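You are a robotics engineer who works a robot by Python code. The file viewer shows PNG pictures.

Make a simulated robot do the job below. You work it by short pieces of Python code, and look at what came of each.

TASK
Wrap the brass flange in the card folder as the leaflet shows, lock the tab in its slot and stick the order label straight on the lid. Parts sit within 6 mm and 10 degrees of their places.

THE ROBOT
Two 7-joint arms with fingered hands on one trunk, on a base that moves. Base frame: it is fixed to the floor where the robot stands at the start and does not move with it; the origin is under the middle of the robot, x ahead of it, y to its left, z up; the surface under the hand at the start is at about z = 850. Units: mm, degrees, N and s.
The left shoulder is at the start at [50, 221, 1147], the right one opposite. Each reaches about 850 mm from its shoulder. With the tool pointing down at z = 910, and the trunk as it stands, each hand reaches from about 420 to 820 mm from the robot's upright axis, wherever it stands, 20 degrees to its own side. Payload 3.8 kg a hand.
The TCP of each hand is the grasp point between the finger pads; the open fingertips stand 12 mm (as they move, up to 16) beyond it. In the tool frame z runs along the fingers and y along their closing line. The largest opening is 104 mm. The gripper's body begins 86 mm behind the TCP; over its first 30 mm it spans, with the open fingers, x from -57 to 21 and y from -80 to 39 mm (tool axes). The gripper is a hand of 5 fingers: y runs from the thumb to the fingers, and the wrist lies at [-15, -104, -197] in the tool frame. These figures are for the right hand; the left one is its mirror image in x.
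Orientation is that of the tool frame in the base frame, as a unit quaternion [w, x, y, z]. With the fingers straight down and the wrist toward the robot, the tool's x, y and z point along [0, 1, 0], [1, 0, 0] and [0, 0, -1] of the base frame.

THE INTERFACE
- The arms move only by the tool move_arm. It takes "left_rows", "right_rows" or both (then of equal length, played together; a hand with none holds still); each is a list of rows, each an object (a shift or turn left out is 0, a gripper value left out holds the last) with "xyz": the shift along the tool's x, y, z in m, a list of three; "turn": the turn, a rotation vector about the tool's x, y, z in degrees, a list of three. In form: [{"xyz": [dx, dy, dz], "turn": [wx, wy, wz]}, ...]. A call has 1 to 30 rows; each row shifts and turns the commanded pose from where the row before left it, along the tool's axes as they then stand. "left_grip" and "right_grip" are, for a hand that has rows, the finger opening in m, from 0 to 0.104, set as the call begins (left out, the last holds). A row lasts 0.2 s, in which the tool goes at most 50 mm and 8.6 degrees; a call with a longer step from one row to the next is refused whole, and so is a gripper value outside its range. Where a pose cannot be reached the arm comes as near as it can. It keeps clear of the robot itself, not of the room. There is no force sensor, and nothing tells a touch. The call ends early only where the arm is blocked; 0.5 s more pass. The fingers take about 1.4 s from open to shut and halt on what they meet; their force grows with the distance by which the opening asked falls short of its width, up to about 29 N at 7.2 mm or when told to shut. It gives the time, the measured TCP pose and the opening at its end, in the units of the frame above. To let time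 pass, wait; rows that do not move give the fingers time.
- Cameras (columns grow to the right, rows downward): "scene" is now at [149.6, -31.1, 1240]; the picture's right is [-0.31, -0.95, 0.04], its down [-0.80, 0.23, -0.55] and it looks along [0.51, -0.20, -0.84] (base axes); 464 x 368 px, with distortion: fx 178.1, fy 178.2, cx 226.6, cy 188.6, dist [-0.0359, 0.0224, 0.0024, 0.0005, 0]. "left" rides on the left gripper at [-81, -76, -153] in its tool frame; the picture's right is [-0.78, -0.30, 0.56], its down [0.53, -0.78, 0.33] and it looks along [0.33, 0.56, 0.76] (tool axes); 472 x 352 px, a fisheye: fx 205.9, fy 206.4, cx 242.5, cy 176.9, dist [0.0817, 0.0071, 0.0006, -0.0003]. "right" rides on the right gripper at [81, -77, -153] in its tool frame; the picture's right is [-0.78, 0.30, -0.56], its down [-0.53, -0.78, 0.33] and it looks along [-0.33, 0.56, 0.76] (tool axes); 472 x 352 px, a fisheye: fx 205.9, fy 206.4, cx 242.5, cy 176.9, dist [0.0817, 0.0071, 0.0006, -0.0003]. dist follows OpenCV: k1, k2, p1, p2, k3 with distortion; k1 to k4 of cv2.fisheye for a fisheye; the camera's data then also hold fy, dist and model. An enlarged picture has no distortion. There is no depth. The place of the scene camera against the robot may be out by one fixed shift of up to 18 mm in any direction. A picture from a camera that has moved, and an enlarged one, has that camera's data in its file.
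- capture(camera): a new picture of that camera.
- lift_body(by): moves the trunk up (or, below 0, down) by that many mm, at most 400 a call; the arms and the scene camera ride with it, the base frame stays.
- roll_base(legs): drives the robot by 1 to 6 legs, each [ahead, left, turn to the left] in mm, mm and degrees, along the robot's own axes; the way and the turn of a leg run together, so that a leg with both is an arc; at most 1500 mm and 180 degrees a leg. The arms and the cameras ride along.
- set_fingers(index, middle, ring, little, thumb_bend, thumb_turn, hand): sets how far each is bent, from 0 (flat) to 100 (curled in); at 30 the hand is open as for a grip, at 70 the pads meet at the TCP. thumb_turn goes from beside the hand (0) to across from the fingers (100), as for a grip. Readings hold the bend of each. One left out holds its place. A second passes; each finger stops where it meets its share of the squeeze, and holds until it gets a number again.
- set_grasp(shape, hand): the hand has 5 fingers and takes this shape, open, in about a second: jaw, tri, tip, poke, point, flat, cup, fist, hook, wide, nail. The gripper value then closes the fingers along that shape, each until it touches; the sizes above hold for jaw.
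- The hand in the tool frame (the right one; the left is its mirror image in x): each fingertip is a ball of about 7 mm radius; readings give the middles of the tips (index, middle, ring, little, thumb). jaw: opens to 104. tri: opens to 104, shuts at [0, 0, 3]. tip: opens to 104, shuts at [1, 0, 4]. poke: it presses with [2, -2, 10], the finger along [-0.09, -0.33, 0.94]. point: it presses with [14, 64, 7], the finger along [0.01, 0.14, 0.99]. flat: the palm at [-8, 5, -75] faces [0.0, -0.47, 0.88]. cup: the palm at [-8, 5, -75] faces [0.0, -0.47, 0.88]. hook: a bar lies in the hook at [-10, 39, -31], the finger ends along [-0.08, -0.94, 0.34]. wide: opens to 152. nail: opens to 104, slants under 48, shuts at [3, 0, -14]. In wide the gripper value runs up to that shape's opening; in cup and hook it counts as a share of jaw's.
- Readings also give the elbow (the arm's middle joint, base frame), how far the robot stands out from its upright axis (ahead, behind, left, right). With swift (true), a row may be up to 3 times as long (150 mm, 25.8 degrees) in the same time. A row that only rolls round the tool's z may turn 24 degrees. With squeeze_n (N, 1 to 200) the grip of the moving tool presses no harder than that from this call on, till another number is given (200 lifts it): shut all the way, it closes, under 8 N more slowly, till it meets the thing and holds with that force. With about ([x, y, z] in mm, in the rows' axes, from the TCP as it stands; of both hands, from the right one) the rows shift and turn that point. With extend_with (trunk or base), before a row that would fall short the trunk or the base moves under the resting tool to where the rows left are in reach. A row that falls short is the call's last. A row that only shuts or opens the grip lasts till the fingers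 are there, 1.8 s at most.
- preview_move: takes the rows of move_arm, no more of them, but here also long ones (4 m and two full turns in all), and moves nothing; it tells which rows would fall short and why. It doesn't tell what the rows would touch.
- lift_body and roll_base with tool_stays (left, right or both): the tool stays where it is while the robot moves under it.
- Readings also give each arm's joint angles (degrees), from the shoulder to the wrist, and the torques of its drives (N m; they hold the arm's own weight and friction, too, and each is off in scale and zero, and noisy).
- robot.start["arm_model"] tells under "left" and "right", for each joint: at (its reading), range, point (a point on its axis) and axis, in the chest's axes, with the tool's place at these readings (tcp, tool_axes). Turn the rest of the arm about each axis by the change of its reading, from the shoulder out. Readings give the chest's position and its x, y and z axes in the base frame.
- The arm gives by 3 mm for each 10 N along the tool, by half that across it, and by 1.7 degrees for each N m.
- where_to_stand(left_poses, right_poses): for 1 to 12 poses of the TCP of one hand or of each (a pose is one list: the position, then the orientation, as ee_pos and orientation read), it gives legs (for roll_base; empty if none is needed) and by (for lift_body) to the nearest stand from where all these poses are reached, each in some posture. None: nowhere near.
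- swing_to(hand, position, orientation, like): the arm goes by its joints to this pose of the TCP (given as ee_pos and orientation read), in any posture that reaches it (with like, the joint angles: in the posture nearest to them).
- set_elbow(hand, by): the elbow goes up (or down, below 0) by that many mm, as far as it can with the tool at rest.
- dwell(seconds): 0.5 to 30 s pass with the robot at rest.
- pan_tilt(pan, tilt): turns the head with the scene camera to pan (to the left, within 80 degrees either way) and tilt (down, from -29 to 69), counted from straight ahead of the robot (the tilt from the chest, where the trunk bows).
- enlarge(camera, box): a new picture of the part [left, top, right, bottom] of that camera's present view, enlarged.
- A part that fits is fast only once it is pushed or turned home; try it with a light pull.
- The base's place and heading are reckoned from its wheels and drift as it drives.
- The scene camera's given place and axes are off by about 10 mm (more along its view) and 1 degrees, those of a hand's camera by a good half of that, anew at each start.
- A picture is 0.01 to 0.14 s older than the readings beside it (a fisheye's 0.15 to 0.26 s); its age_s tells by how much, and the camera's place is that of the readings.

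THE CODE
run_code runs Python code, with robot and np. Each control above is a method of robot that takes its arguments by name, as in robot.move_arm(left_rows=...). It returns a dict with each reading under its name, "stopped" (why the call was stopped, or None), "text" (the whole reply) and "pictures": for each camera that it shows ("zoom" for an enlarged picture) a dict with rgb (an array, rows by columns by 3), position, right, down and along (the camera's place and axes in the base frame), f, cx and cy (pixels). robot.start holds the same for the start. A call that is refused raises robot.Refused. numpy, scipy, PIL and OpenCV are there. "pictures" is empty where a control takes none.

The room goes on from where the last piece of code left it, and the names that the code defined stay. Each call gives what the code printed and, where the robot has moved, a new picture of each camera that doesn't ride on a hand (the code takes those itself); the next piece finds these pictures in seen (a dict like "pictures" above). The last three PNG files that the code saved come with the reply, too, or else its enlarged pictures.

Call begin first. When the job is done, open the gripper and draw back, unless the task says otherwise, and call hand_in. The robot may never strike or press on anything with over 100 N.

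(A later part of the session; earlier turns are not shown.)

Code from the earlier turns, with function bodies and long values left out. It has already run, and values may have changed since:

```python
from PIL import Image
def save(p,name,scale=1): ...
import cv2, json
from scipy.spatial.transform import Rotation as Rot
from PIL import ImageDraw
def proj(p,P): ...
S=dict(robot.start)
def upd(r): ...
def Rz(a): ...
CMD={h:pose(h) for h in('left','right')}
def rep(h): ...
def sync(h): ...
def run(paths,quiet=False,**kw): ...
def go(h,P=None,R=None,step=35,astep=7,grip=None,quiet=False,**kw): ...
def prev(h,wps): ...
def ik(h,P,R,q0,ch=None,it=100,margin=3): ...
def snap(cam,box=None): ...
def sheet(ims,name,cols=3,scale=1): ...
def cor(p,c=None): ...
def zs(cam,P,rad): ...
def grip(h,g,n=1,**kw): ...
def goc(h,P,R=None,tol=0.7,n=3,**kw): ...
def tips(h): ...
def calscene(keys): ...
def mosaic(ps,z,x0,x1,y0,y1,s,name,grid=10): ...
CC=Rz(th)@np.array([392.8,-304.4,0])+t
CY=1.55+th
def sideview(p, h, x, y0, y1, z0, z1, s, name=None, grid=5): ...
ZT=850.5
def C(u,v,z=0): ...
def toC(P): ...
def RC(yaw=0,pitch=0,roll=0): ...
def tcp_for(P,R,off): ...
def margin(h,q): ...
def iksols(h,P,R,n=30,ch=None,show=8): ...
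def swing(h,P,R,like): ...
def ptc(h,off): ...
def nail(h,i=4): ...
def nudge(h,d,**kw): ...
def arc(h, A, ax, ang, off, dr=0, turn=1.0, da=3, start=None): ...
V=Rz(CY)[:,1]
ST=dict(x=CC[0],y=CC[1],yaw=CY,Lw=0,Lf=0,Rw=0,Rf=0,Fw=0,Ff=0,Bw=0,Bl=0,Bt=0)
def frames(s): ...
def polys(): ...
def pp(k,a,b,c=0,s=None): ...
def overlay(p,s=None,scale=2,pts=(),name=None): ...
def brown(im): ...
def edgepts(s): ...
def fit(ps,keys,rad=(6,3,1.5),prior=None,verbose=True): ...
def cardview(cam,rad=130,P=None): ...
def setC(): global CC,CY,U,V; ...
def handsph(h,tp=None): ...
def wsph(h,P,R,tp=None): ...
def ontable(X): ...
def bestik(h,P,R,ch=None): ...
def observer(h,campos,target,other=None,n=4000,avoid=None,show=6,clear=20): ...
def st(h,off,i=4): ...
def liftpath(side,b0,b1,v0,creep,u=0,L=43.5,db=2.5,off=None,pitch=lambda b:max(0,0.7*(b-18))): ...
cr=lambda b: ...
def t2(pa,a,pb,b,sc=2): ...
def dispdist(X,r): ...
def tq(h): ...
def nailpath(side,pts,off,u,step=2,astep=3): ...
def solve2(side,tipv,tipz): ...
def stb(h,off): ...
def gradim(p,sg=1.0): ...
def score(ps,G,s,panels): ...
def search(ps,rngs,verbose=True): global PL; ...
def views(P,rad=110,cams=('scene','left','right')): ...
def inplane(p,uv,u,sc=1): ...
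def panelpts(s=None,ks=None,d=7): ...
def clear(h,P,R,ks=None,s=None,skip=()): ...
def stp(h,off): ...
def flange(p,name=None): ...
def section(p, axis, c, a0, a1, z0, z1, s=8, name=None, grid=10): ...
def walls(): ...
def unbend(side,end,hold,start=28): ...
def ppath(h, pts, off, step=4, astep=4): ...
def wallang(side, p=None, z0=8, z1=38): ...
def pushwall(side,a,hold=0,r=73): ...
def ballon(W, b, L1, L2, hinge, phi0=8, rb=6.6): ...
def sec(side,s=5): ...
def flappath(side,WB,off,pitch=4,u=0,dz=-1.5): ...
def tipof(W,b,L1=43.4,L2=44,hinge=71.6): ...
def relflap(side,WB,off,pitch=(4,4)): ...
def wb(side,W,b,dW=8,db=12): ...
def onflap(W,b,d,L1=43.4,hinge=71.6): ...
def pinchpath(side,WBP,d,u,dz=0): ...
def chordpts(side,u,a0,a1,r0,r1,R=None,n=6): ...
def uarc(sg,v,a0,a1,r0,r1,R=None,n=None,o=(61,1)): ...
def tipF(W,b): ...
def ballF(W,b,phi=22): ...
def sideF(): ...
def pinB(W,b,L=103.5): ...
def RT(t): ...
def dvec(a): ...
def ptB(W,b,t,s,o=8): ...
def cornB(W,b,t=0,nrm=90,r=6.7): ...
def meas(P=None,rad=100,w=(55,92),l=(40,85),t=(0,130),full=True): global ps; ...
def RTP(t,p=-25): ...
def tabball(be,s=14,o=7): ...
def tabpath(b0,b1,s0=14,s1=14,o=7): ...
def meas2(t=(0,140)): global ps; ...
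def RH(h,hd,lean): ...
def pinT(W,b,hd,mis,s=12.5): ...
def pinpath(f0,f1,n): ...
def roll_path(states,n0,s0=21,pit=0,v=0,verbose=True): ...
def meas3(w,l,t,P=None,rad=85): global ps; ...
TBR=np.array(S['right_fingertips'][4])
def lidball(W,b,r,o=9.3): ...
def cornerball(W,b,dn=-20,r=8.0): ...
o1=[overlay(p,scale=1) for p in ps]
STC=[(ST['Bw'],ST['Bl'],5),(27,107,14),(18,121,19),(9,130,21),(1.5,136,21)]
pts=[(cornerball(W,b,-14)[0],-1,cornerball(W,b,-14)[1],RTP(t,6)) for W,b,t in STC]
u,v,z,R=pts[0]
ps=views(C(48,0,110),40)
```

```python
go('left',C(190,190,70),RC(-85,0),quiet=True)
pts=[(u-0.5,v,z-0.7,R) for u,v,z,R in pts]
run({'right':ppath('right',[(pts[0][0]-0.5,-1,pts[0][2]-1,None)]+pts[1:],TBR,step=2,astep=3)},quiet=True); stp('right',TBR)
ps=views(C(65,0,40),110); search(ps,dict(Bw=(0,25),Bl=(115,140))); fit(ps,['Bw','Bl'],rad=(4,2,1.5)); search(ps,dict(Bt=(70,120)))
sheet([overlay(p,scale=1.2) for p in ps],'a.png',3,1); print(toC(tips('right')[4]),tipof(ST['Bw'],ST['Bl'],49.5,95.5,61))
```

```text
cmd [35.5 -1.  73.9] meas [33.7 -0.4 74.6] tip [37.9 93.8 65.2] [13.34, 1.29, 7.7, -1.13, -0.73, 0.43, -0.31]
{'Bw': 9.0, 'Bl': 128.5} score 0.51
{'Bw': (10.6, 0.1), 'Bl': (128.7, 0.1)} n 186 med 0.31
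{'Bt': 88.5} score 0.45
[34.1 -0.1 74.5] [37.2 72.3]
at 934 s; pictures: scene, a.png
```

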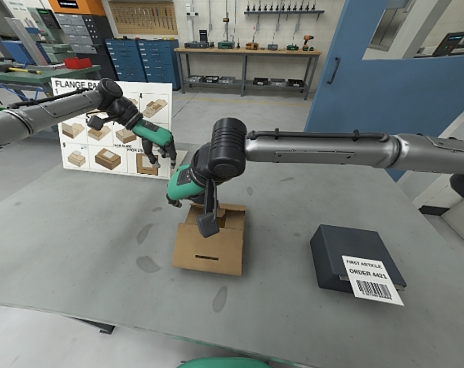

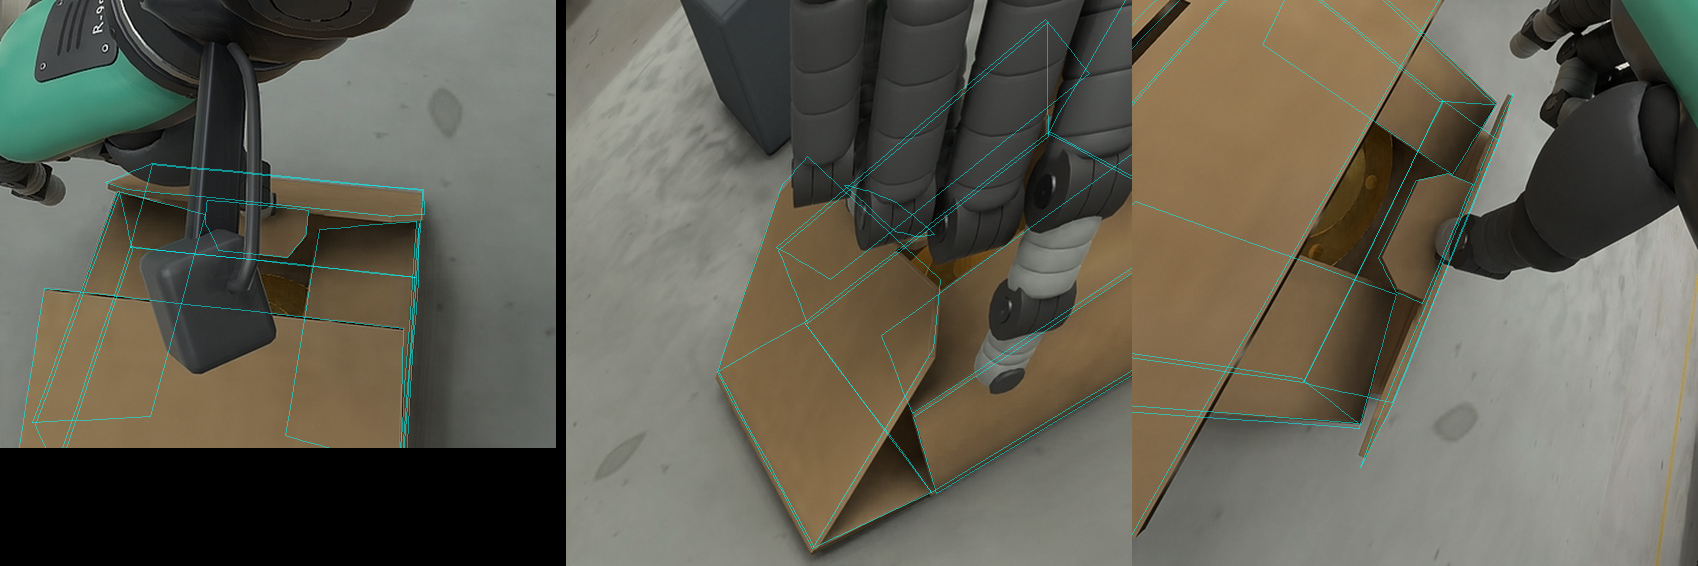

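```python
run({'right':ppath('right',[(39,-1,68.5,None)],TBR,step=1.5,astep=3)},quiet=True); stp('right',TBR)
ps=views(C(65,0,40),110); fit(ps,['Bw','Bl'],rad=(4,2,1.5)); o1=[overlay(p,scale=1) for p in ps]
pts=[(cornerball(W,b,-25)[0],-1,cornerball(W,b,-25)[1],RTP(t,6)) for W,b,t in [(12,126,18),(18,114,12),(22,104,6),(24,94,2),(24,86,0)]]; print(np.round([p[:3] for p in pts],1))
run({'right':ppath('right',pts+[(pts[-1][0]+12,-1,pts[-1][2]+15,None),(90,-1,160,None)],TBR,step=3,astep=3)},quiet=True)
go('left',C(110,200,110),RC(-75,0),quiet=True)
ps=views(C(50,0,70),120); search(ps,dict(Bw=(10,45),Bl=(80,110))); fit(ps,['x','y','yaw','Bw','Bl'],rad=(4,2,1.5)); search(ps,dict(Bt=(65,110))); setC()
sheet(o1+[overlay(p,scale=1) for p in ps],'a.png',3,1)
```

```text
cmd [39.  -1.  68.5] meas [35.5 -1.2 70.5] tip [39.9 93.1 61. ] [13.39, 1.0, 7.01, -1.61, -0.95, 0.22, -0.34]
{'Bw': (2.7, 0.1), 'Bl': (134.9, 0.1)} n 182 med 0.28
[[ 35.6  -1.   83.6]
 [ 42.2  -1.   96. ]
 [ 49.8  -1.  105.6]
 [ 61.6  -1.  114.4]
 [ 75.   -1.  119.7]]
{'Bw': 14.5, 'Bl': 102.5} score 0.67
{'x': (393.0, 0.1), 'y': (-265.4, 0.0), 'yaw': (-7.0, 0.0), 'Bw': (16.8, 0.2), 'Bl': (101.9, 0.2)} n 391 med 0.53
{'Bt': 85.5} score 0.79
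at 946 s; pictures: scene, a.png
```

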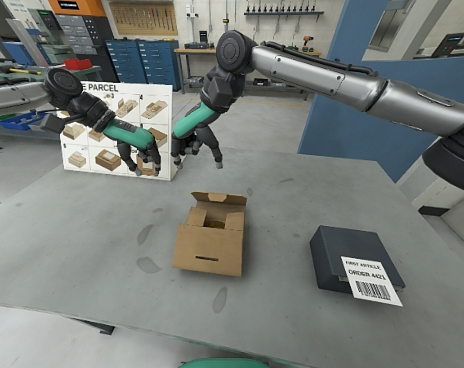

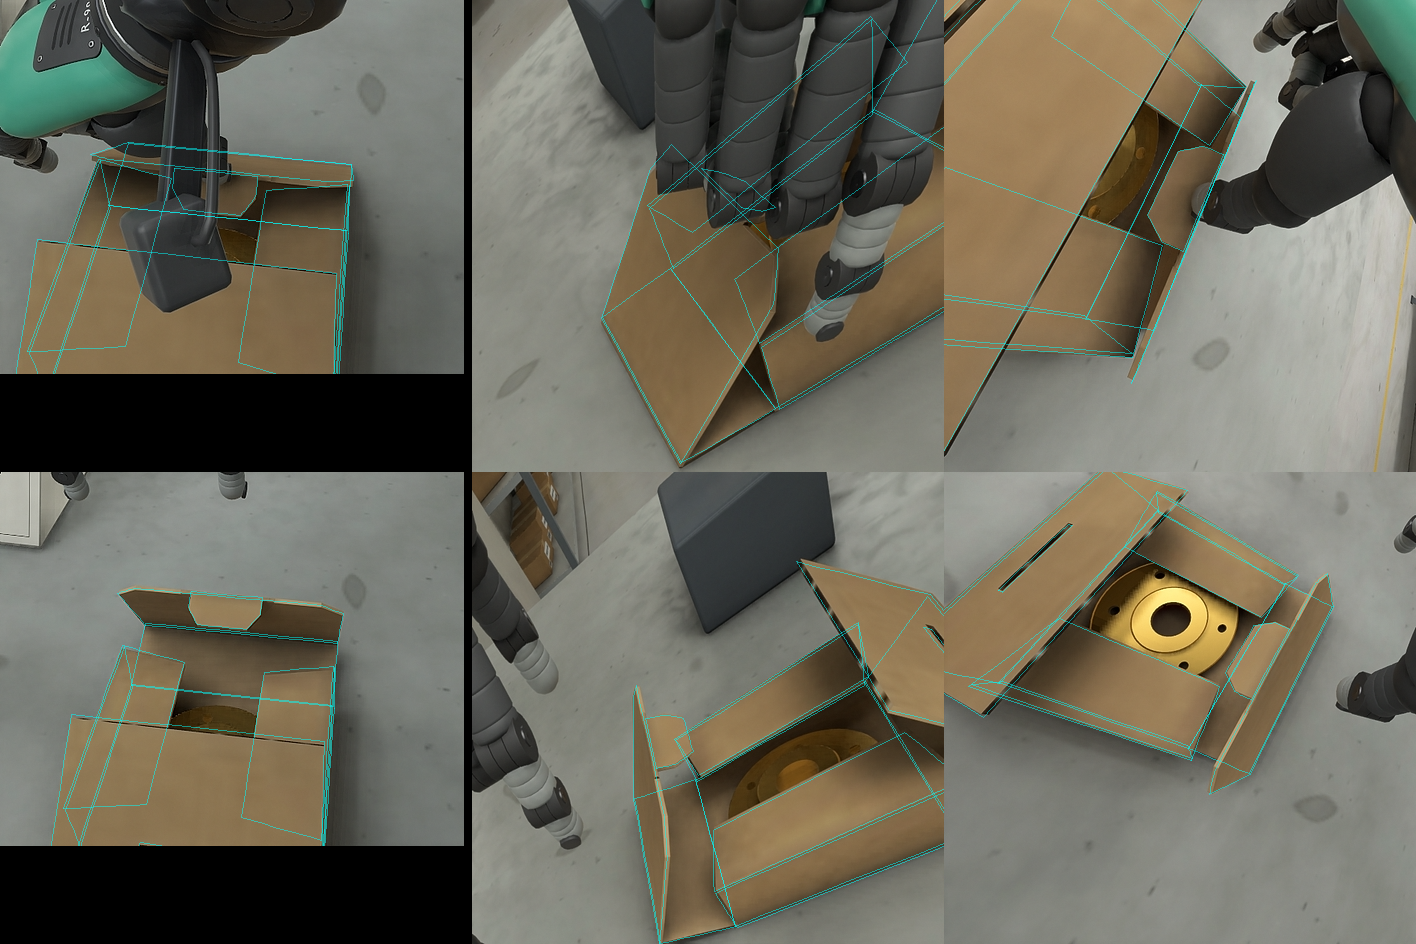

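```python
p=zs('right',C(0,0,25),70); 
try: print(flange(p))
except Exception as e: print(e)
save(p,'a.png',1.5)
upd(robot.set_grasp(shape='tip',hand='left')); grip('left',80,n=3); TBL=np.array(S['left_fingertips'][4]); print(S['left_fingertips'])
def RTL(t,p=6): return Rot.from_rotvec(-V*t,degrees=True).as_matrix()@RC(-90,p)
for u,z,t in [(-106,32,0),(-106,32,15),(-70,42,0),(-70,42,15)]:
    R=RTL(t); P=tcp_for(C(u,0,z),R,TBL); q,e=ik('left',P,R,S['left_joint angles']); print(u,t,np.round(q),round(e),round(margin('left',q).min()),clear('left',P,R),prev('left',[(P+[0,0,100],R),(P,R)]).split('\n')[0])
for u,z,t in [(119,15,0),(119,15,-15),(70,42,0),(70,42,-15)]:
    R=RTP(t,6); P=tcp_for(C(u,0,z),R,TBR); q,e=ik('right',P,R,S['right_joint angles']); print(u,t,np.round(q),round(e),round(margin('right',q).min()),clear('right',P,R))
```

```text
[[[157 127  87]
  [156 127  87]
  [156 127  87]
  ...
  [150 121  87]
  [150 121  86]
  [150 121  86]]

 [[157 127  87]
  [156 127  87]
  [156 127  87]
  ...
  [150 121  87]
  [150 121  87]
  [151 122  87]]

 [[156 127  87]
  [156 127  87]
  [156 127  87]
  ...
  [151 122  87]
  [151 122  87]
  [152 122  87]]

 ...

 [[ 71  58  38]
  [ 71  58  38]
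  [ 72  58  38]
  ...
  [ 80  64  44]
  [ 81  64  44]
  [ 80  63  43]]

 [[ 71  58  38]
  [ 71  58  38]
  [ 71  58  38]
  ...
  [ 80  64  43]
  [ 79  63  43]
  [ 78  62  42]]

 [[ 71  57  38]
  [ 71  58  38]
  [ 71  57  38]
  ...
  [ 79  64  43]
  [ 78  62  42]
  [ 78  62  42]]]
[[0.1, 46.6, 4.1], [8.9, -3.9, -47.1], [25.3, -6.8, -55.0], [37.3, -8.5, -63.1], [0.1, -48.2, 3.0]]
-106 0 [ 93.  42. -98. 127.  88. -53. -13.] 0 17 {'card': -7, 'i': 17, 'table': 12, 'disp': 129, 'other': 74} every row is in reach
-106 15 [  93.   44. -100.  138.   63.  -52.   -1.] 0 6 {'card': 1, 'i': 31, 'table': 12, 'disp': 129, 'other': 116} every row is in reach
-70 0 [ 94.  39. -96. 120.  93. -55. -19.] 0 24 {'card': -4, 'i': 11, 'table': 22, 'disp': 129, 'other': 45} every row is in reach
-70 15 [ 95.  43. -99. 131.  71. -51.  -8.] 0 13 {'card': -4, 'i': 11, 'table': 22, 'disp': 129, 'other': 82} every row is in reach
119 0 [ 83.  16. -82.  70.  92. -63. -34.] 0 39 {'card': 3, 'i': 31, 'table': -4, 'disp': 218, 'other': 52}
119 -15 [ 83.   6. -77.  48. 103. -75. -43.] 0 29 {'card': 3, 'i': 31, 'table': -4, 'disp': 233, 'other': 53}
70 0 [ 86.  21. -83.  85.  90. -62. -23.] 0 44 {'card': -8, 'i': 20, 'table': 23, 'disp': 226, 'other': 52}
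70 -15 [ 83.  15. -79.  69. 103. -72. -30.] 0 38 {'card': -5, 'i': 5, 'table': 23, 'disp': 229, 'other': 51}
at 949 s; pictures: scene, a.png
```

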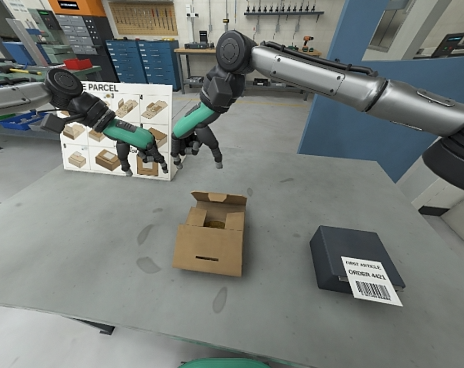

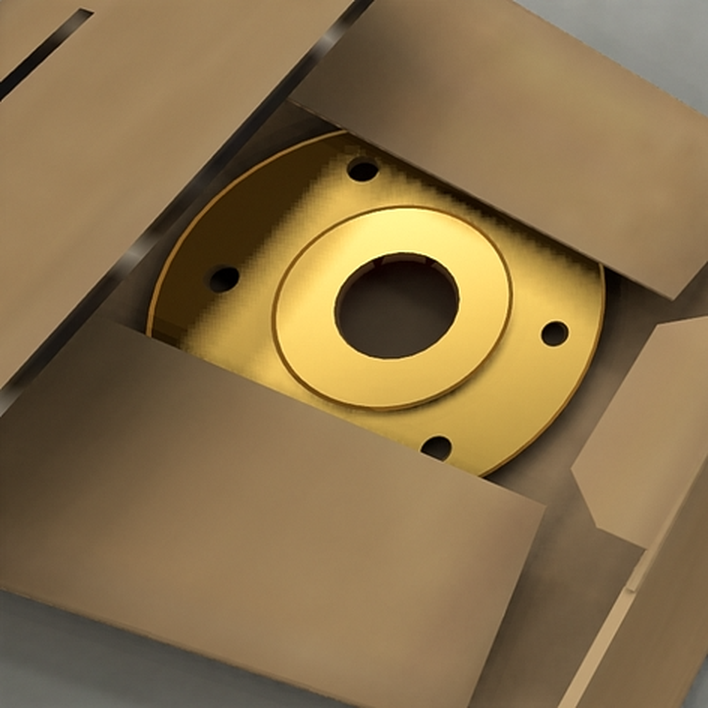

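```python
pr=p
go('left',C(60,110,170),RC(-70,0),quiet=True)
pl=zs('left',C(0,0,25),70)
def topc(p,z,r=70,s=6):
    W=int(2*r*s); a=r-(np.arange(W)+.5)/s; Uu,Vv=np.meshgrid(a,a,indexing='ij')
    X=np.stack([Uu.ravel(),Vv.ravel(),np.full(Uu.size,z)],1)@Rz(CY).T+CC+[0,0,ZT]
    uv=np.nan_to_num(proj(p,X),nan=-9).reshape(W,W,2).astype(np.float32)
    I=Image.fromarray(cv2.remap(p['rgb'],uv[...,0],uv[...,1],cv2.INTER_CUBIC)); d=ImageDraw.Draw(I,'RGBA')
    for g in range(-int(r//10)*10,int(r)+1,10):
        c=(255,0,0,140) if g==0 else (0,0,255,50); y=(r-g)*s; d.line([(0,y),(W,y)],fill=c); d.line([(y,0),(y,W)],fill=c); d.text((2,y),str(g),fill=(255,255,0,255)); d.text((y,2),str(g),fill=(255,255,0,255))
    return np.array(I)
sheet([topc(pl,24.5),topc(pr,24.5)],'a.png',2,1)
```

```text
at 950 s; pictures: scene, a.png
```

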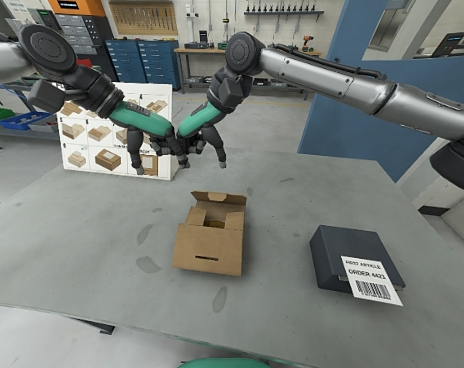

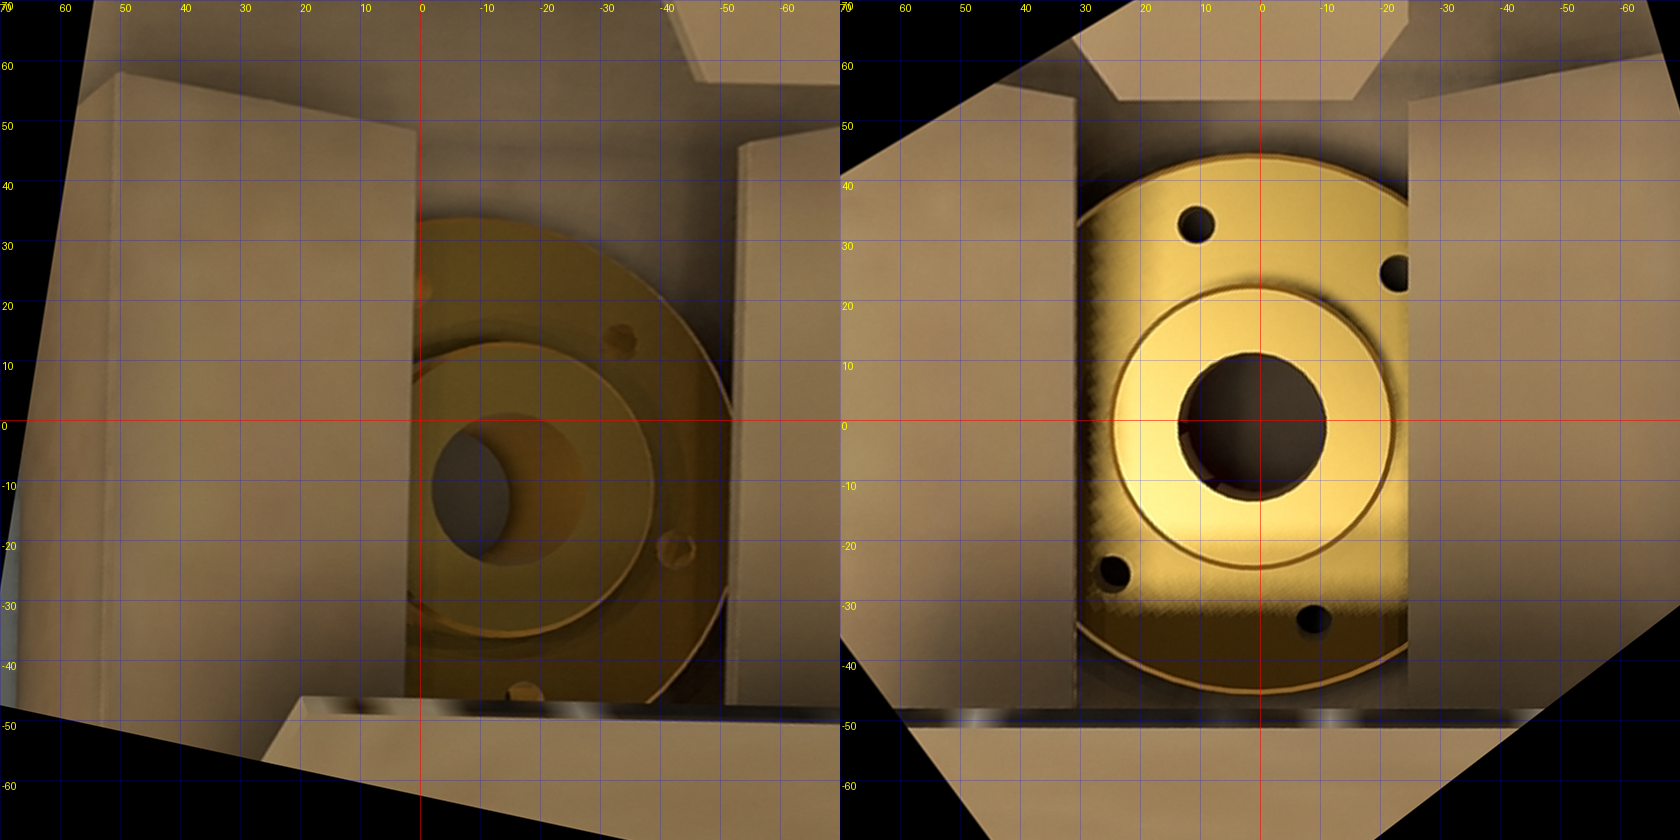

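```python
print(S['text'][:200]); rep('left'); rep('right'); print(clear('left',*CMD['left']))
r=upd(robot.dwell(seconds=0.5)); rep('left'); rep('right'); print(S['left_fingertips'],S['right_fingertips'])
pl=zs('left',C(0,0,25),70); pw=cor(snap('left'))
go('left',C(20,170,180),RC(-80,0)); rep('right')
sheet([topc(pl,24.5,s=4),pw['rgb']],'a.png',2,1)
```

```text
clock: 950.0
left_ee_pos: [465.9, -155.3, 1016.7]
left_orientation: [0.006, 0.992, 0.125, -0.005]
left_finger_gap: 81.6
left_shape: tip
left_bend: [38.0, 96.0, 95.0, 96.0, 39.0, 100.0]
left_fingertips
left pos [ 465.9 -155.3 1016.7] err [-0.   8.2 -3.8] [-0.7  0.5  1.3] gap 81.6 q [108.8  56.9 -93.3 101.1 118.5 -63.3 -35.7] t 950.0
right pos [ 490.  -235.5 1008. ] err [ 3.  -5.7 -0.2] [ 1.3 -0.5 -0. ] gap 81.0 q [ 98.5  21.4 -80.3  81.3 101.5 -70.  -24.2] t 950.0
{'card': 60, 'i': 27, 'table': 157, 'disp': 309, 'other': -14}
left pos [ 463.7 -154.2 1017.3] err [-2.2  9.3 -3.2] [-0.9 -0.2  0.6] gap 81.2 q [108.9  57.3 -93.1 101.8 118.5 -62.9 -36.2] t 950.5
right pos [ 491.1 -237.7 1005.9] err [ 4.1 -7.9 -2.3] [ 0.7  0.2 -1.1] gap 80.1 q [ 98.7  21.1 -80.6  80.7 101.4 -70.4 -23. ] t 950.5
[[0.0, 49.0, 4.5], [8.3, -7.7, -52.4], [25.3, -6.8, -55.0], [36.1, -8.7, -61.2], [0.1, -48.2, 3.0]] [[-4.0, 53.4, 2.7], [-9.6, -3.7, -46.7], [-24.8, -7.5, -55.4], [-35.9, -8.6, -61.6], [-0.1, -48.1, 3.2]]
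left pos [ 434.4  -99.3 1029.3] err [ 0.9 -0.2 -1.2] [-0.1  0.2 -0.1] gap 80.6 q [109.4  64.7 -91.3 102.2 125.3 -73.7 -51.5] t 951.8
right pos [ 487.1 -230.1 1010.3] err [ 0.1 -0.3  2.1] [-0.1 -0.4  0. ] gap 80.1 q [ 99.5  19.8 -80.9  80.6 101.2 -70.9 -22.8] t 951.8
at 952 s; pictures: scene, a.png
```

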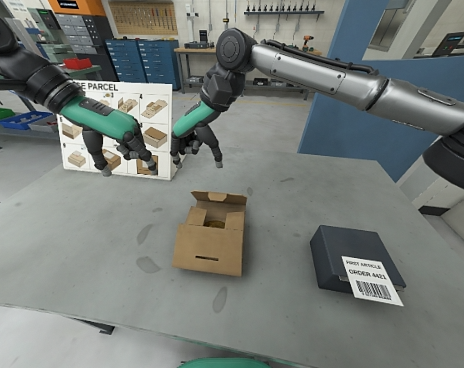

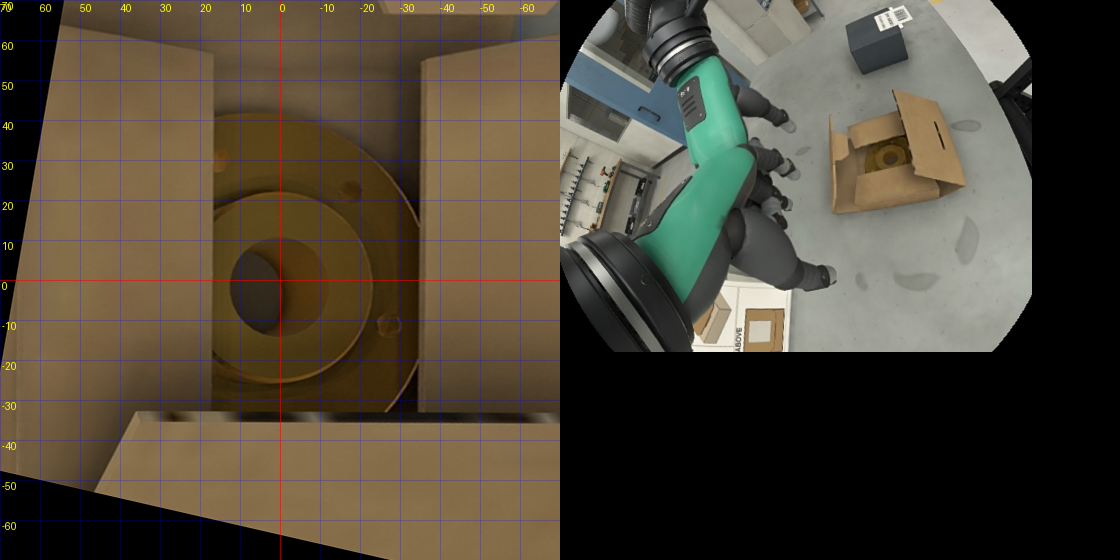

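```python
def gap2(a,b):
    X,r=wsph('left',*a); Y,q=wsph('right',*b); return (np.linalg.norm(X[:,None]-Y[None],axis=2)-r[:,None]-q[None]).min()
_run0=run if '_run0' not in globals() else _run0
def run(paths,quiet=False,mingap=10,**kw):
    n=max(len(p) for p in paths.values()); g=lambda h,i: paths[h][min(i,len(paths[h])-1)] if h in paths else CMD[h]
    m=min(gap2(g('left',i),g('right',i)) for i in range(n))
    if m<mingap: raise RuntimeError('hands too near: %.0f'%m)
    return _run0(paths,quiet,**kw)
go('right',C(150,-30,170),RTP(0,6),quiet=True)
r=upd(robot.roll_base(legs=[[-90,0,0]])); print(r['stopped']); sync('left'); sync('right'); rep('left'); rep('right'); print(S['chest position'])
ps=views(C(0,0,50),150); fit(ps,['x','y','yaw']); fit(ps,['x','y','yaw','Bw','Bl','Fw','Ff'],rad=(3,1.5)); setC()
sheet([overlay(p,scale=1) for p in ps],'a.png',3,1)
```

```text
None
left pos [ 346.   -98.2 1028.2] err [ 1.8  0.8 -1. ] [0. 0. 0.] gap 80.6 q [109.4  64.7 -91.4 102.2 125.3 -73.7 -51.5] t 954.7
right pos [ 447.  -310.8 1019.4] err [ 0.6 -0.4 -0.4] [0. 0. 0.] gap 79.8 q [ 99.2  25.5 -78.5  72.6 105.2 -76.4 -36. ] t 954.7
[-106.7, -290.4, 1154.9]
{'x': (396.6, 0.0), 'y': (-264.8, 0.0), 'yaw': (-7.1, 0.0)} n 363 med 0.85
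{'x': (397.7, 0.1), 'y': (-264.8, 0.0), 'yaw': (-7.0, 0.0), 'Bw': (12.9, 0.2), 'Bl': (105.9, 0.2), 'Fw': (38.6, 0.1), 'Ff': (95.9, 0.1)} n 367 med 0.29
at 955 s; pictures: scene, a.png
```

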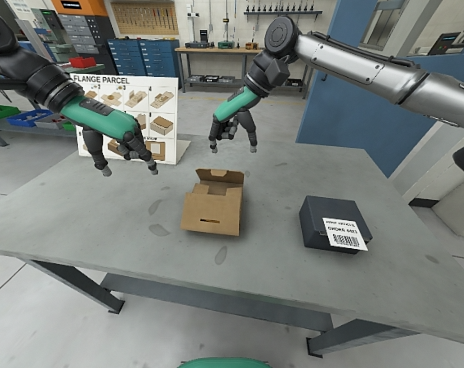

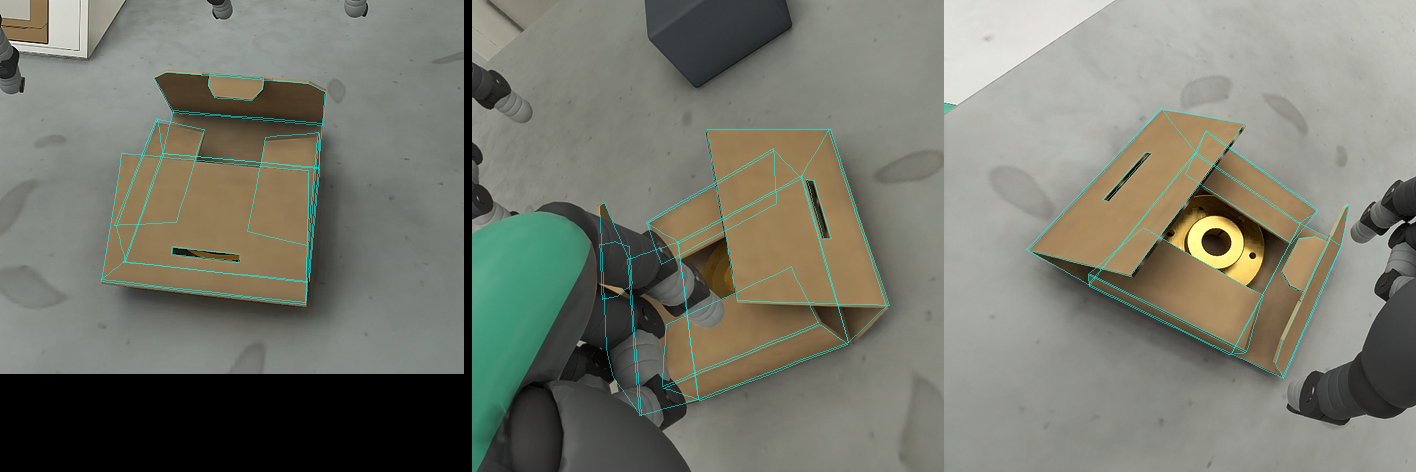

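```python
ST.update(Bw=14.5,Bl=104)
print(S['left_fingertips'][4],S['right_fingertips'][4]); TBL=np.array(S['left_fingertips'][4]); TBR=np.array(S['right_fingertips'][4])
def frontball(W,r=42,o=9.3): a=180-W; return np.array([-61,1])+r*dvec(a)+o*dvec(a+90)
def backball(W,r=44,o=9.3): return np.array([61,1])+r*dvec(W)+o*dvec(W-90)
Rr=RTP(0,-4); Rl=RTL(22,-2)
Pr=tcp_for(C(122,0,12),Rr,TBR); Pl=tcp_for(C(-114,0,24),Rl,TBL)
print(clear('right',Pr,Rr),clear('left',Pl,Rl),gap2((Pl,Rl),(Pr,Rr)))
Pl2=tcp_for(C(-70,0,42),Rl,TBL); Pr2=tcp_for(C(70,0,44),RTP(-10,-4),TBR); s2={**ST,'Fw':90,'Ff':90,'Bw':90,'Bl':90}
print(gap2((Pl2,Rl),(Pr2,RTP(-10,-4))),clear('left',Pl2,Rl,s=s2,skip=(-1,-2)),clear('right',Pr2,RTP(-10,-4),s=s2,skip=(-1,-2)))
print(prev('left',[(Pl+[0,0,130],Rl),(Pl,Rl),(Pl2,Rl)]).split('\n')[0],prev('right',[(Pr+[0,0,130],Rr),(Pr,Rr),(Pr2,RTP(-10,-4))]).split('\n')[0])
go('right',Pr+[5,0,130],Rr,quiet=True); go('right',Pr+[3,0,25],Rr,step=20,quiet=True); goc('right',Pr,Rr,step=6)
go('left',Pl+[-10,40,140],Rl,quiet=True); go('left',Pl+[-10,0,50],Rl,step=20,quiet=True); goc('left',Pl,Rl,step=8)
print(toC(tips('right')[4]),toC(tips('left')[4])); rep('left'); rep('right')
ps=views(C(0,0,40),160); sheet([overlay(p,scale=1.2) for p in ps],'a.png',3,1)
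```

```text
[0.1, -48.2, 3.0] [-0.1, -48.1, 3.2]
{'card': 5, 'i': 31, 'table': 3, 'disp': 191, 'other': 155} {'card': 9, 'i': 31, 'table': 15, 'disp': 131, 'other': 147} 117.59918961006136
68.38874070886062 {'card': 15, 'i': 21, 'table': 35, 'disp': 130, 'other': 100} {'card': 12, 'i': 21, 'table': 41, 'disp': 207, 'other': 124}
every row is in reach every row is in reach
right at [ 524.  -233.5  868.9] off [-0.5 -1.2 -0.1] cmd [ 523.8 -231.4  869.8] rot [-0.2 -0.1  0.2]
left at [ 277.4 -298.9  879. ] off [ 0.6 -0.6  0.2] cmd [ 275.6 -299.8  879.9] rot [ 0.  -0.1  0.3]
[121.8  -1.2  12. ] [-113.6   -0.6   24.2]
left pos [ 277.4 -298.9  879. ] err [ 1.8  0.9 -0.9] [ 0.  -0.1  0.3] gap 80.6 q [  97.1   47.9 -105.2  127.1   69.9  -34.6  -18.6] t 967.1
right pos [ 524.  -233.4  868.9] err [ 0.2 -2.  -0.9] [-0.2 -0.1  0.2] gap 79.8 q [ 85.9  -2.4 -75.9  24.3 109.  -64.8 -67. ] t 967.1
at 967 s; pictures: scene, a.png
```

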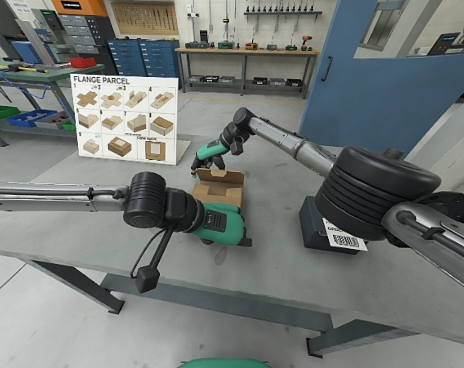

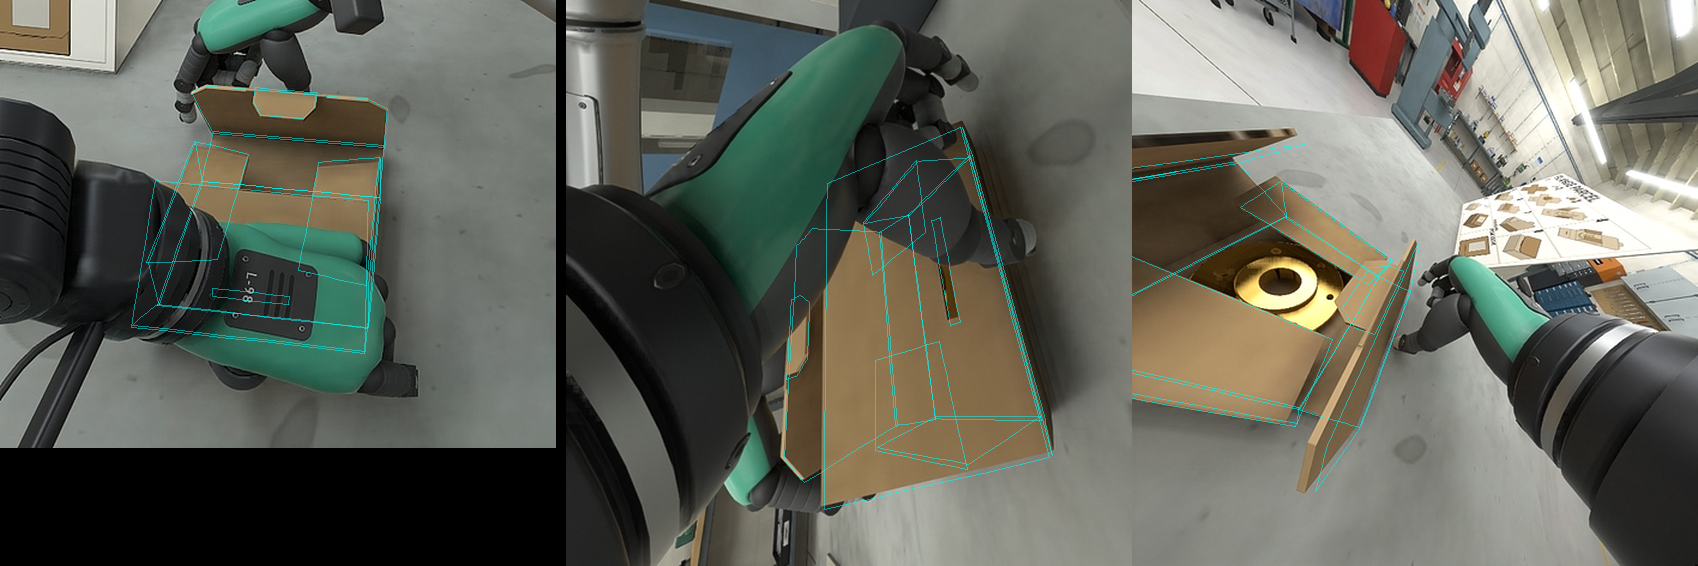

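```python
pts=[(-104,0,22,None)]+[(frontball(W,42,o)[0],0,frontball(W,42,o)[1],None) for W,o in [(45,11),(55,10.3),(65,9.6),(75,9.3),(83,9.3),(90,9.0)]]
print(np.round([p[:3] for p in pts],1))
run({'left':ppath('left',pts,TBL,step=2.5)},quiet=True)
def both():
    for h,O in (('left',TBL),('right',TBR)): print(h,'cmd',toC(CMD[h][0]+CMD[h][1]@O),'thumb',toC(tips(h)[4]),S[h+'_joint torques'])
both()
ps=views(C(0,0,45),120); ST.update(Fw=89,Ff=92); fit(ps,['x','y','yaw','Fw','Ff'],rad=(5,3,1.5)); 
sheet([overlay(p,scale=1.2) for p in ps],'a.png',3,1)
```

```text
[[-104.     0.    22. ]
 [ -98.5    0.    22.9]
 [ -93.5    0.    29.5]
 [ -87.5    0.    35. ]
 [ -80.9    0.    39.2]
 [ -75.3    0.    41.6]
 [ -70.     0.    43. ]]
left cmd [-70.  -0.  43.] thumb [-72.1   1.8  44.3] [20.47, -0.79, 8.35, -0.88, -0.66, 1.06, -0.27]
right cmd [121.2   0.8  12.8] thumb [123.5  -1.4  12.2] [19.53, -2.01, 4.45, 1.88, 0.63, -0.09, -0.17]
{'x': (404.2, 0.1), 'y': (-266.0, 0.0), 'yaw': (-7.2, 0.0), 'Fw': (77.1, 0.2), 'Ff': (94.6, 0.2)} n 262 med 0.24
at 973 s; pictures: scene, a.png
```

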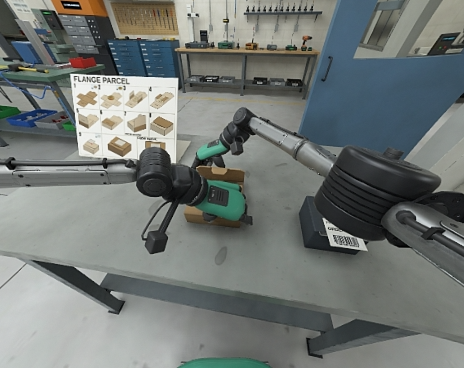

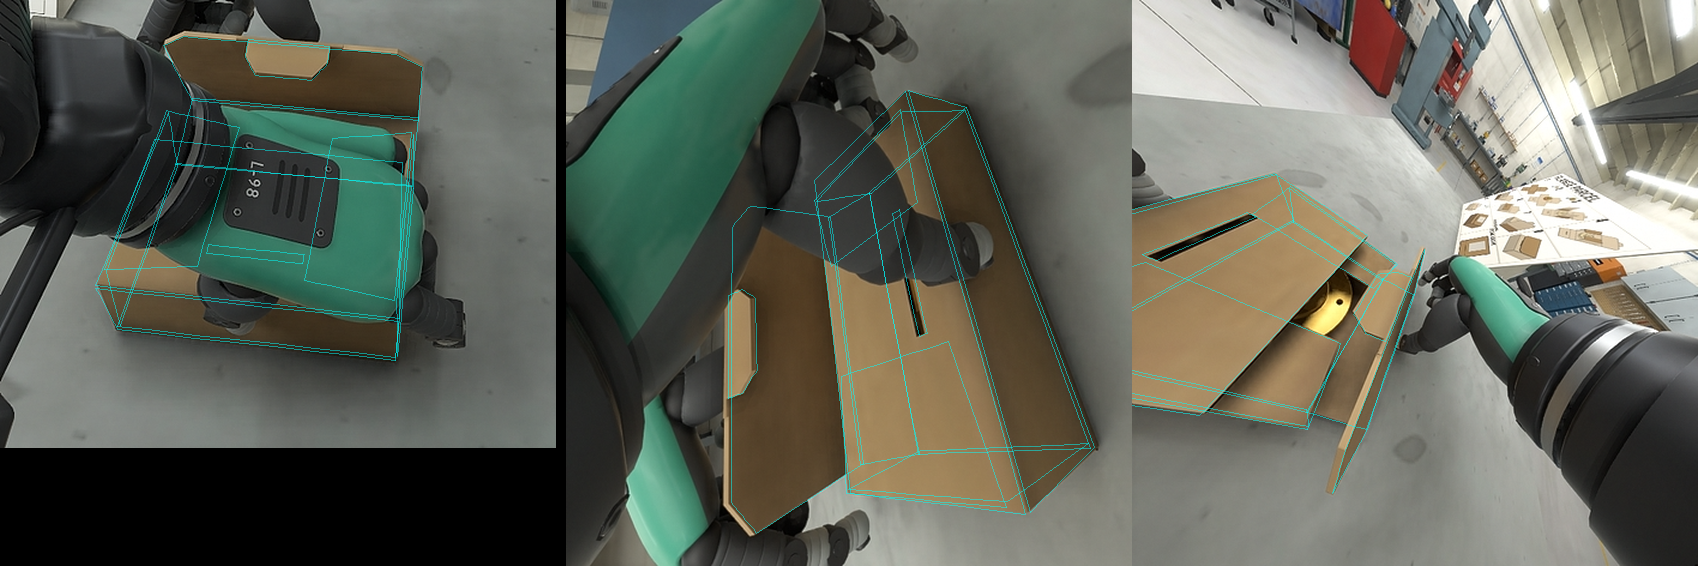

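```python
setC(); both()
run({'left':ppath('left',[(-66.5,0,42,None)],TBL,step=1.5)},quiet=True); both()
ps=views(C(0,0,45),120); ST.update(Fw=87,Ff=93); fit(ps,['x','y','yaw','Fw','Ff','Bw','Bl'],rad=(5,3,1.5)); setC(); both()
sheet([overlay(p,scale=1.2) for p in ps],'a.png',3,1)
```

```text
left cmd [-76.7   0.2  43. ] thumb [-78.7   2.   44.3] [20.47, -0.79, 8.35, -0.88, -0.66, 1.06, -0.27]
right cmd [114.6   1.6  12.8] thumb [116.9  -0.5  12.2] [19.53, -2.01, 4.45, 1.88, 0.63, -0.09, -0.17]
left cmd [-66.5  -0.   42. ] thumb [-71.6   0.8  43.1] [21.84, 0.14, 7.24, -2.02, -1.55, 1.04, -0.44]
right cmd [114.6   1.6  12.8] thumb [115.9   0.2  13.3] [18.21, -2.4, 4.35, 2.18, 0.78, -0.46, -0.02]
{'x': (406.5, 0.1), 'y': (-266.3, 0.0), 'yaw': (-7.6, 0.0), 'Fw': (87.8, 0.2), 'Ff': (89.8, 0.2), 'Bw': (17.8, 0.2), 'Bl': (102.4, 0.2)} n 295 med 0.36
left cmd [-68.8  -0.5  42. ] thumb [-73.9   0.3  43.1] [21.84, 0.14, 7.24, -2.02, -1.55, 1.04, -0.44]
right cmd [112.2   2.3  12.8] thumb [113.5   0.9  13.3] [18.21, -2.4, 4.35, 2.18, 0.78, -0.46, -0.02]
at 975 s; pictures: scene, a.png
```

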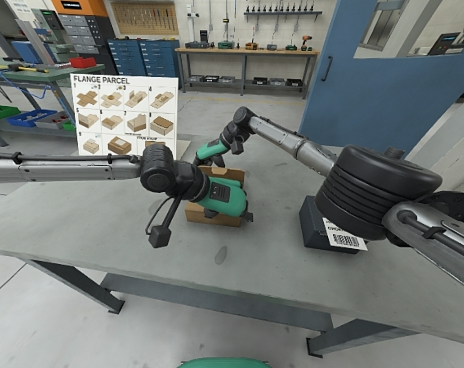

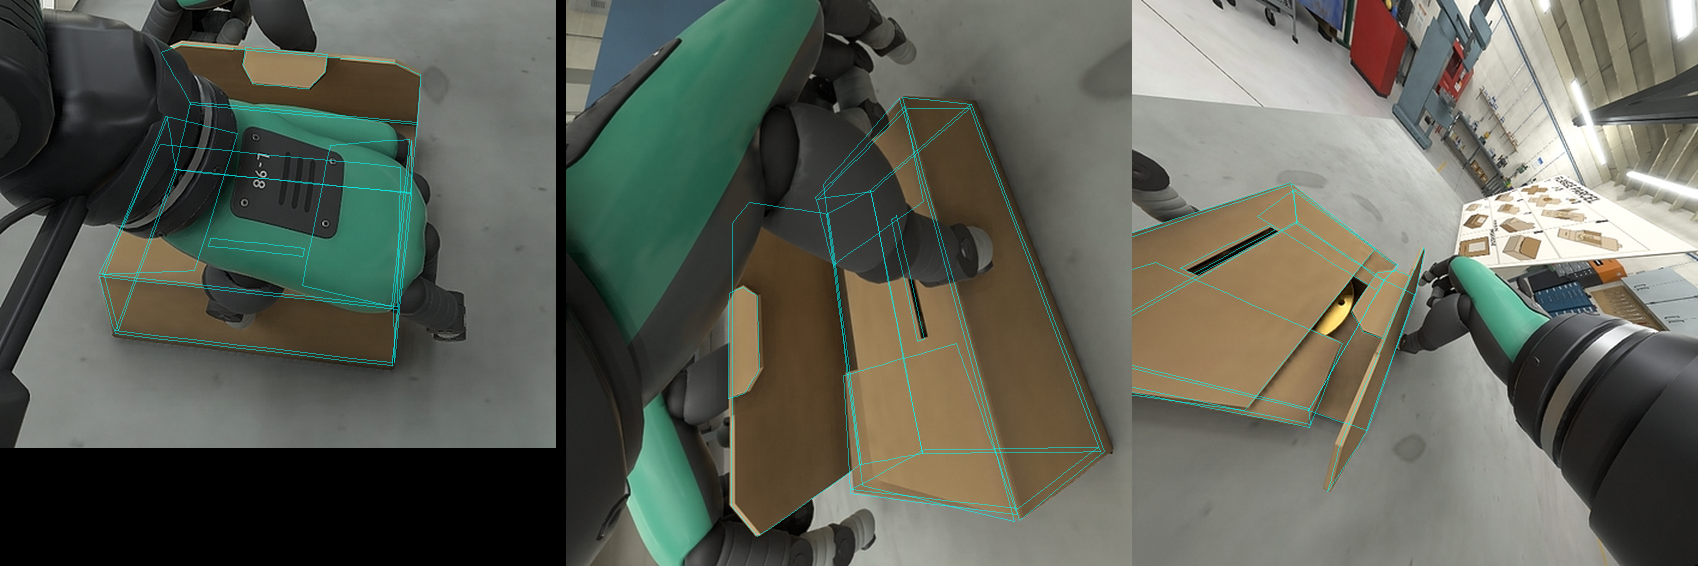

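```python
def backc(W): return np.array([61,1])+50*dvec(W)+1*dvec(W-90)
pts=[(backc(W)[0]+d,1,backc(W)[1]+dz,RTP(t,-4)) for W,d,dz,t in [(24,5.5,-3,0),(32,6.5,-3,-2),(41,7,-4,-5),(50,7.5,-5,-8),(58,8,-6,-8)]]; print(np.round([p[:3] for p in pts],1))
run({'right':ppath('right',pts,TBR,step=2,astep=2)},quiet=True); both()
ps=views(C(0,0,50),120); search(ps,dict(Bw=(35,70),Bl=(90,112))); fit(ps,['x','y','yaw','Fw','Ff','Bw','Bl'],rad=(4,2,1.5)); search(ps,dict(Bt=(70,105))); setC(); both()
sheet([overlay(p,scale=1.2) for p in ps],'a.png',3,1)
```

```text
[[112.6   1.   17.4]
 [110.4   1.   23.6]
 [106.4   1.   29. ]
 [101.4   1.   33.7]
 [ 96.3   1.   36.9]]
left cmd [-68.8  -0.5  42. ] thumb [-68.9  -0.5  43.1] [20.37, -1.12, 7.44, -1.73, -0.83, 0.76, -0.21]
right cmd [96.3  1.  36.9] thumb [95.1 -2.5 37. ] [17.03, -1.99, 4.19, 1.61, 0.86, -0.7, 0.03]
{'Bw': 54.0, 'Bl': 103.0} score 0.44
{'x': (410.6, 0.1), 'y': (-267.8, 0.0), 'yaw': (-7.6, 0.0), 'Fw': (87.4, 0.2), 'Ff': (87.2, 0.4), 'Bw': (58.8, 0.2), 'Bl': (100.6, 0.2)} n 295 med 0.34
{'Bt': 95.5} score 0.34
left cmd [-73.1   0.5  42. ] thumb [-73.2   0.5  43.1] [20.37, -1.12, 7.44, -1.73, -0.83, 0.76, -0.21]
right cmd [92.1  2.  36.9] thumb [90.8 -1.5 37. ] [17.03, -1.99, 4.19, 1.61, 0.86, -0.7, 0.03]
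at 979 s; pictures: scene, a.png
```

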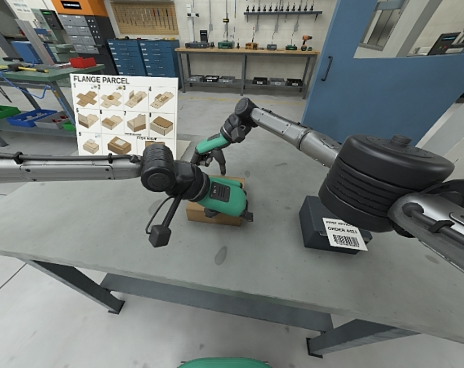

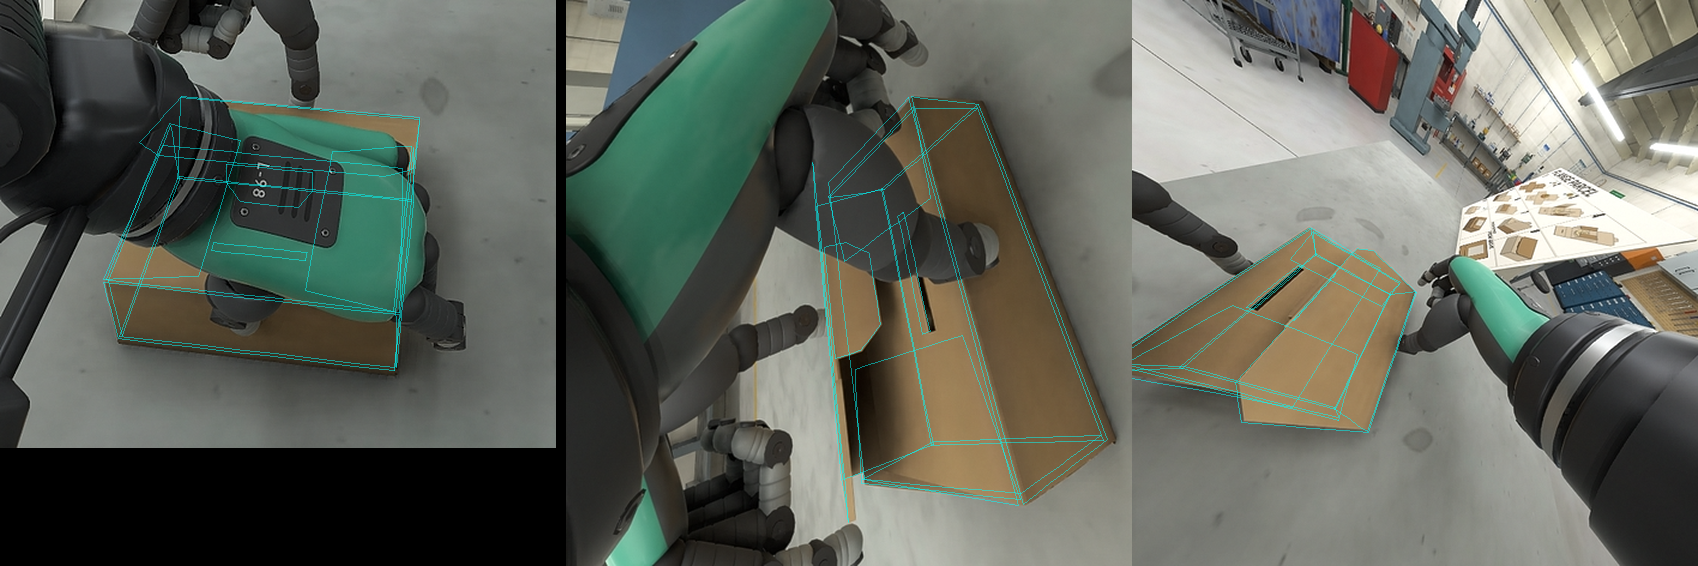

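```python
pts=[(backc(W)[0]+d,2,backc(W)[1]+dz,RTP(t,-4)) for W,d,dz,t in [(66,8,-6,-8),(73,8,-6,-8),(80,8,-6,-8)]]; print(np.round([p[:3] for p in pts],1))
pr=ppath('right',pts,TBR,step=1.5,astep=2); pl=ppath('left',[(-69.5,0,42,None)],TBL,step=0.3)
run({'right':pr,'left':pl},quiet=True); both()
ps=views(C(-10,0,50),100); search(ps,dict(Bw=(65,90),Bl=(80,105))); fit(ps,['x','y','yaw','Fw','Bw','Bl'],rad=(4,2,1.5)); search(ps,dict(Bt=(70,105))); setC(); both()
z1=zs('left',C(-33,0,52),45); z2=zs('right',C(-33,0,52),45)
sheet([overlay(p,scale=1) for p in ps]+[z1,z2],'a.png',3,1)
```

```text
[[90.3  2.  40.3]
 [84.6  2.  42.5]
 [78.7  2.  44.1]]
left cmd [-69.5  -0.   42. ] thumb [-73.5   0.9  43.1] [21.47, -0.45, 7.95, -2.02, -1.32, 1.03, -0.38]
right cmd [78.7  2.  44.1] thumb [77.7 -0.7 43. ] [18.26, -1.52, 6.12, 1.85, 0.96, -0.31, 0.01]
{'Bw': 76.0, 'Bl': 92.5} score 0.45
{'x': (409.4, 0.1), 'y': (-267.7, 0.0), 'yaw': (-7.6, 0.0), 'Fw': (90.6, 0.2), 'Bw': (73.9, 0.2), 'Bl': (93.4, 0.2)} n 233 med 0.35
{'Bt': 69.5} score 0.28
left cmd [-68.3   0.   42. ] thumb [-72.3   1.   43.1] [21.47, -0.45, 7.95, -2.02, -1.32, 1.03, -0.38]
right cmd [79.9  2.1 44.1] thumb [78.9 -0.6 43. ] [18.26, -1.52, 6.12, 1.85, 0.96, -0.31, 0.01]
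at 982 s; pictures: scene, a.png
```

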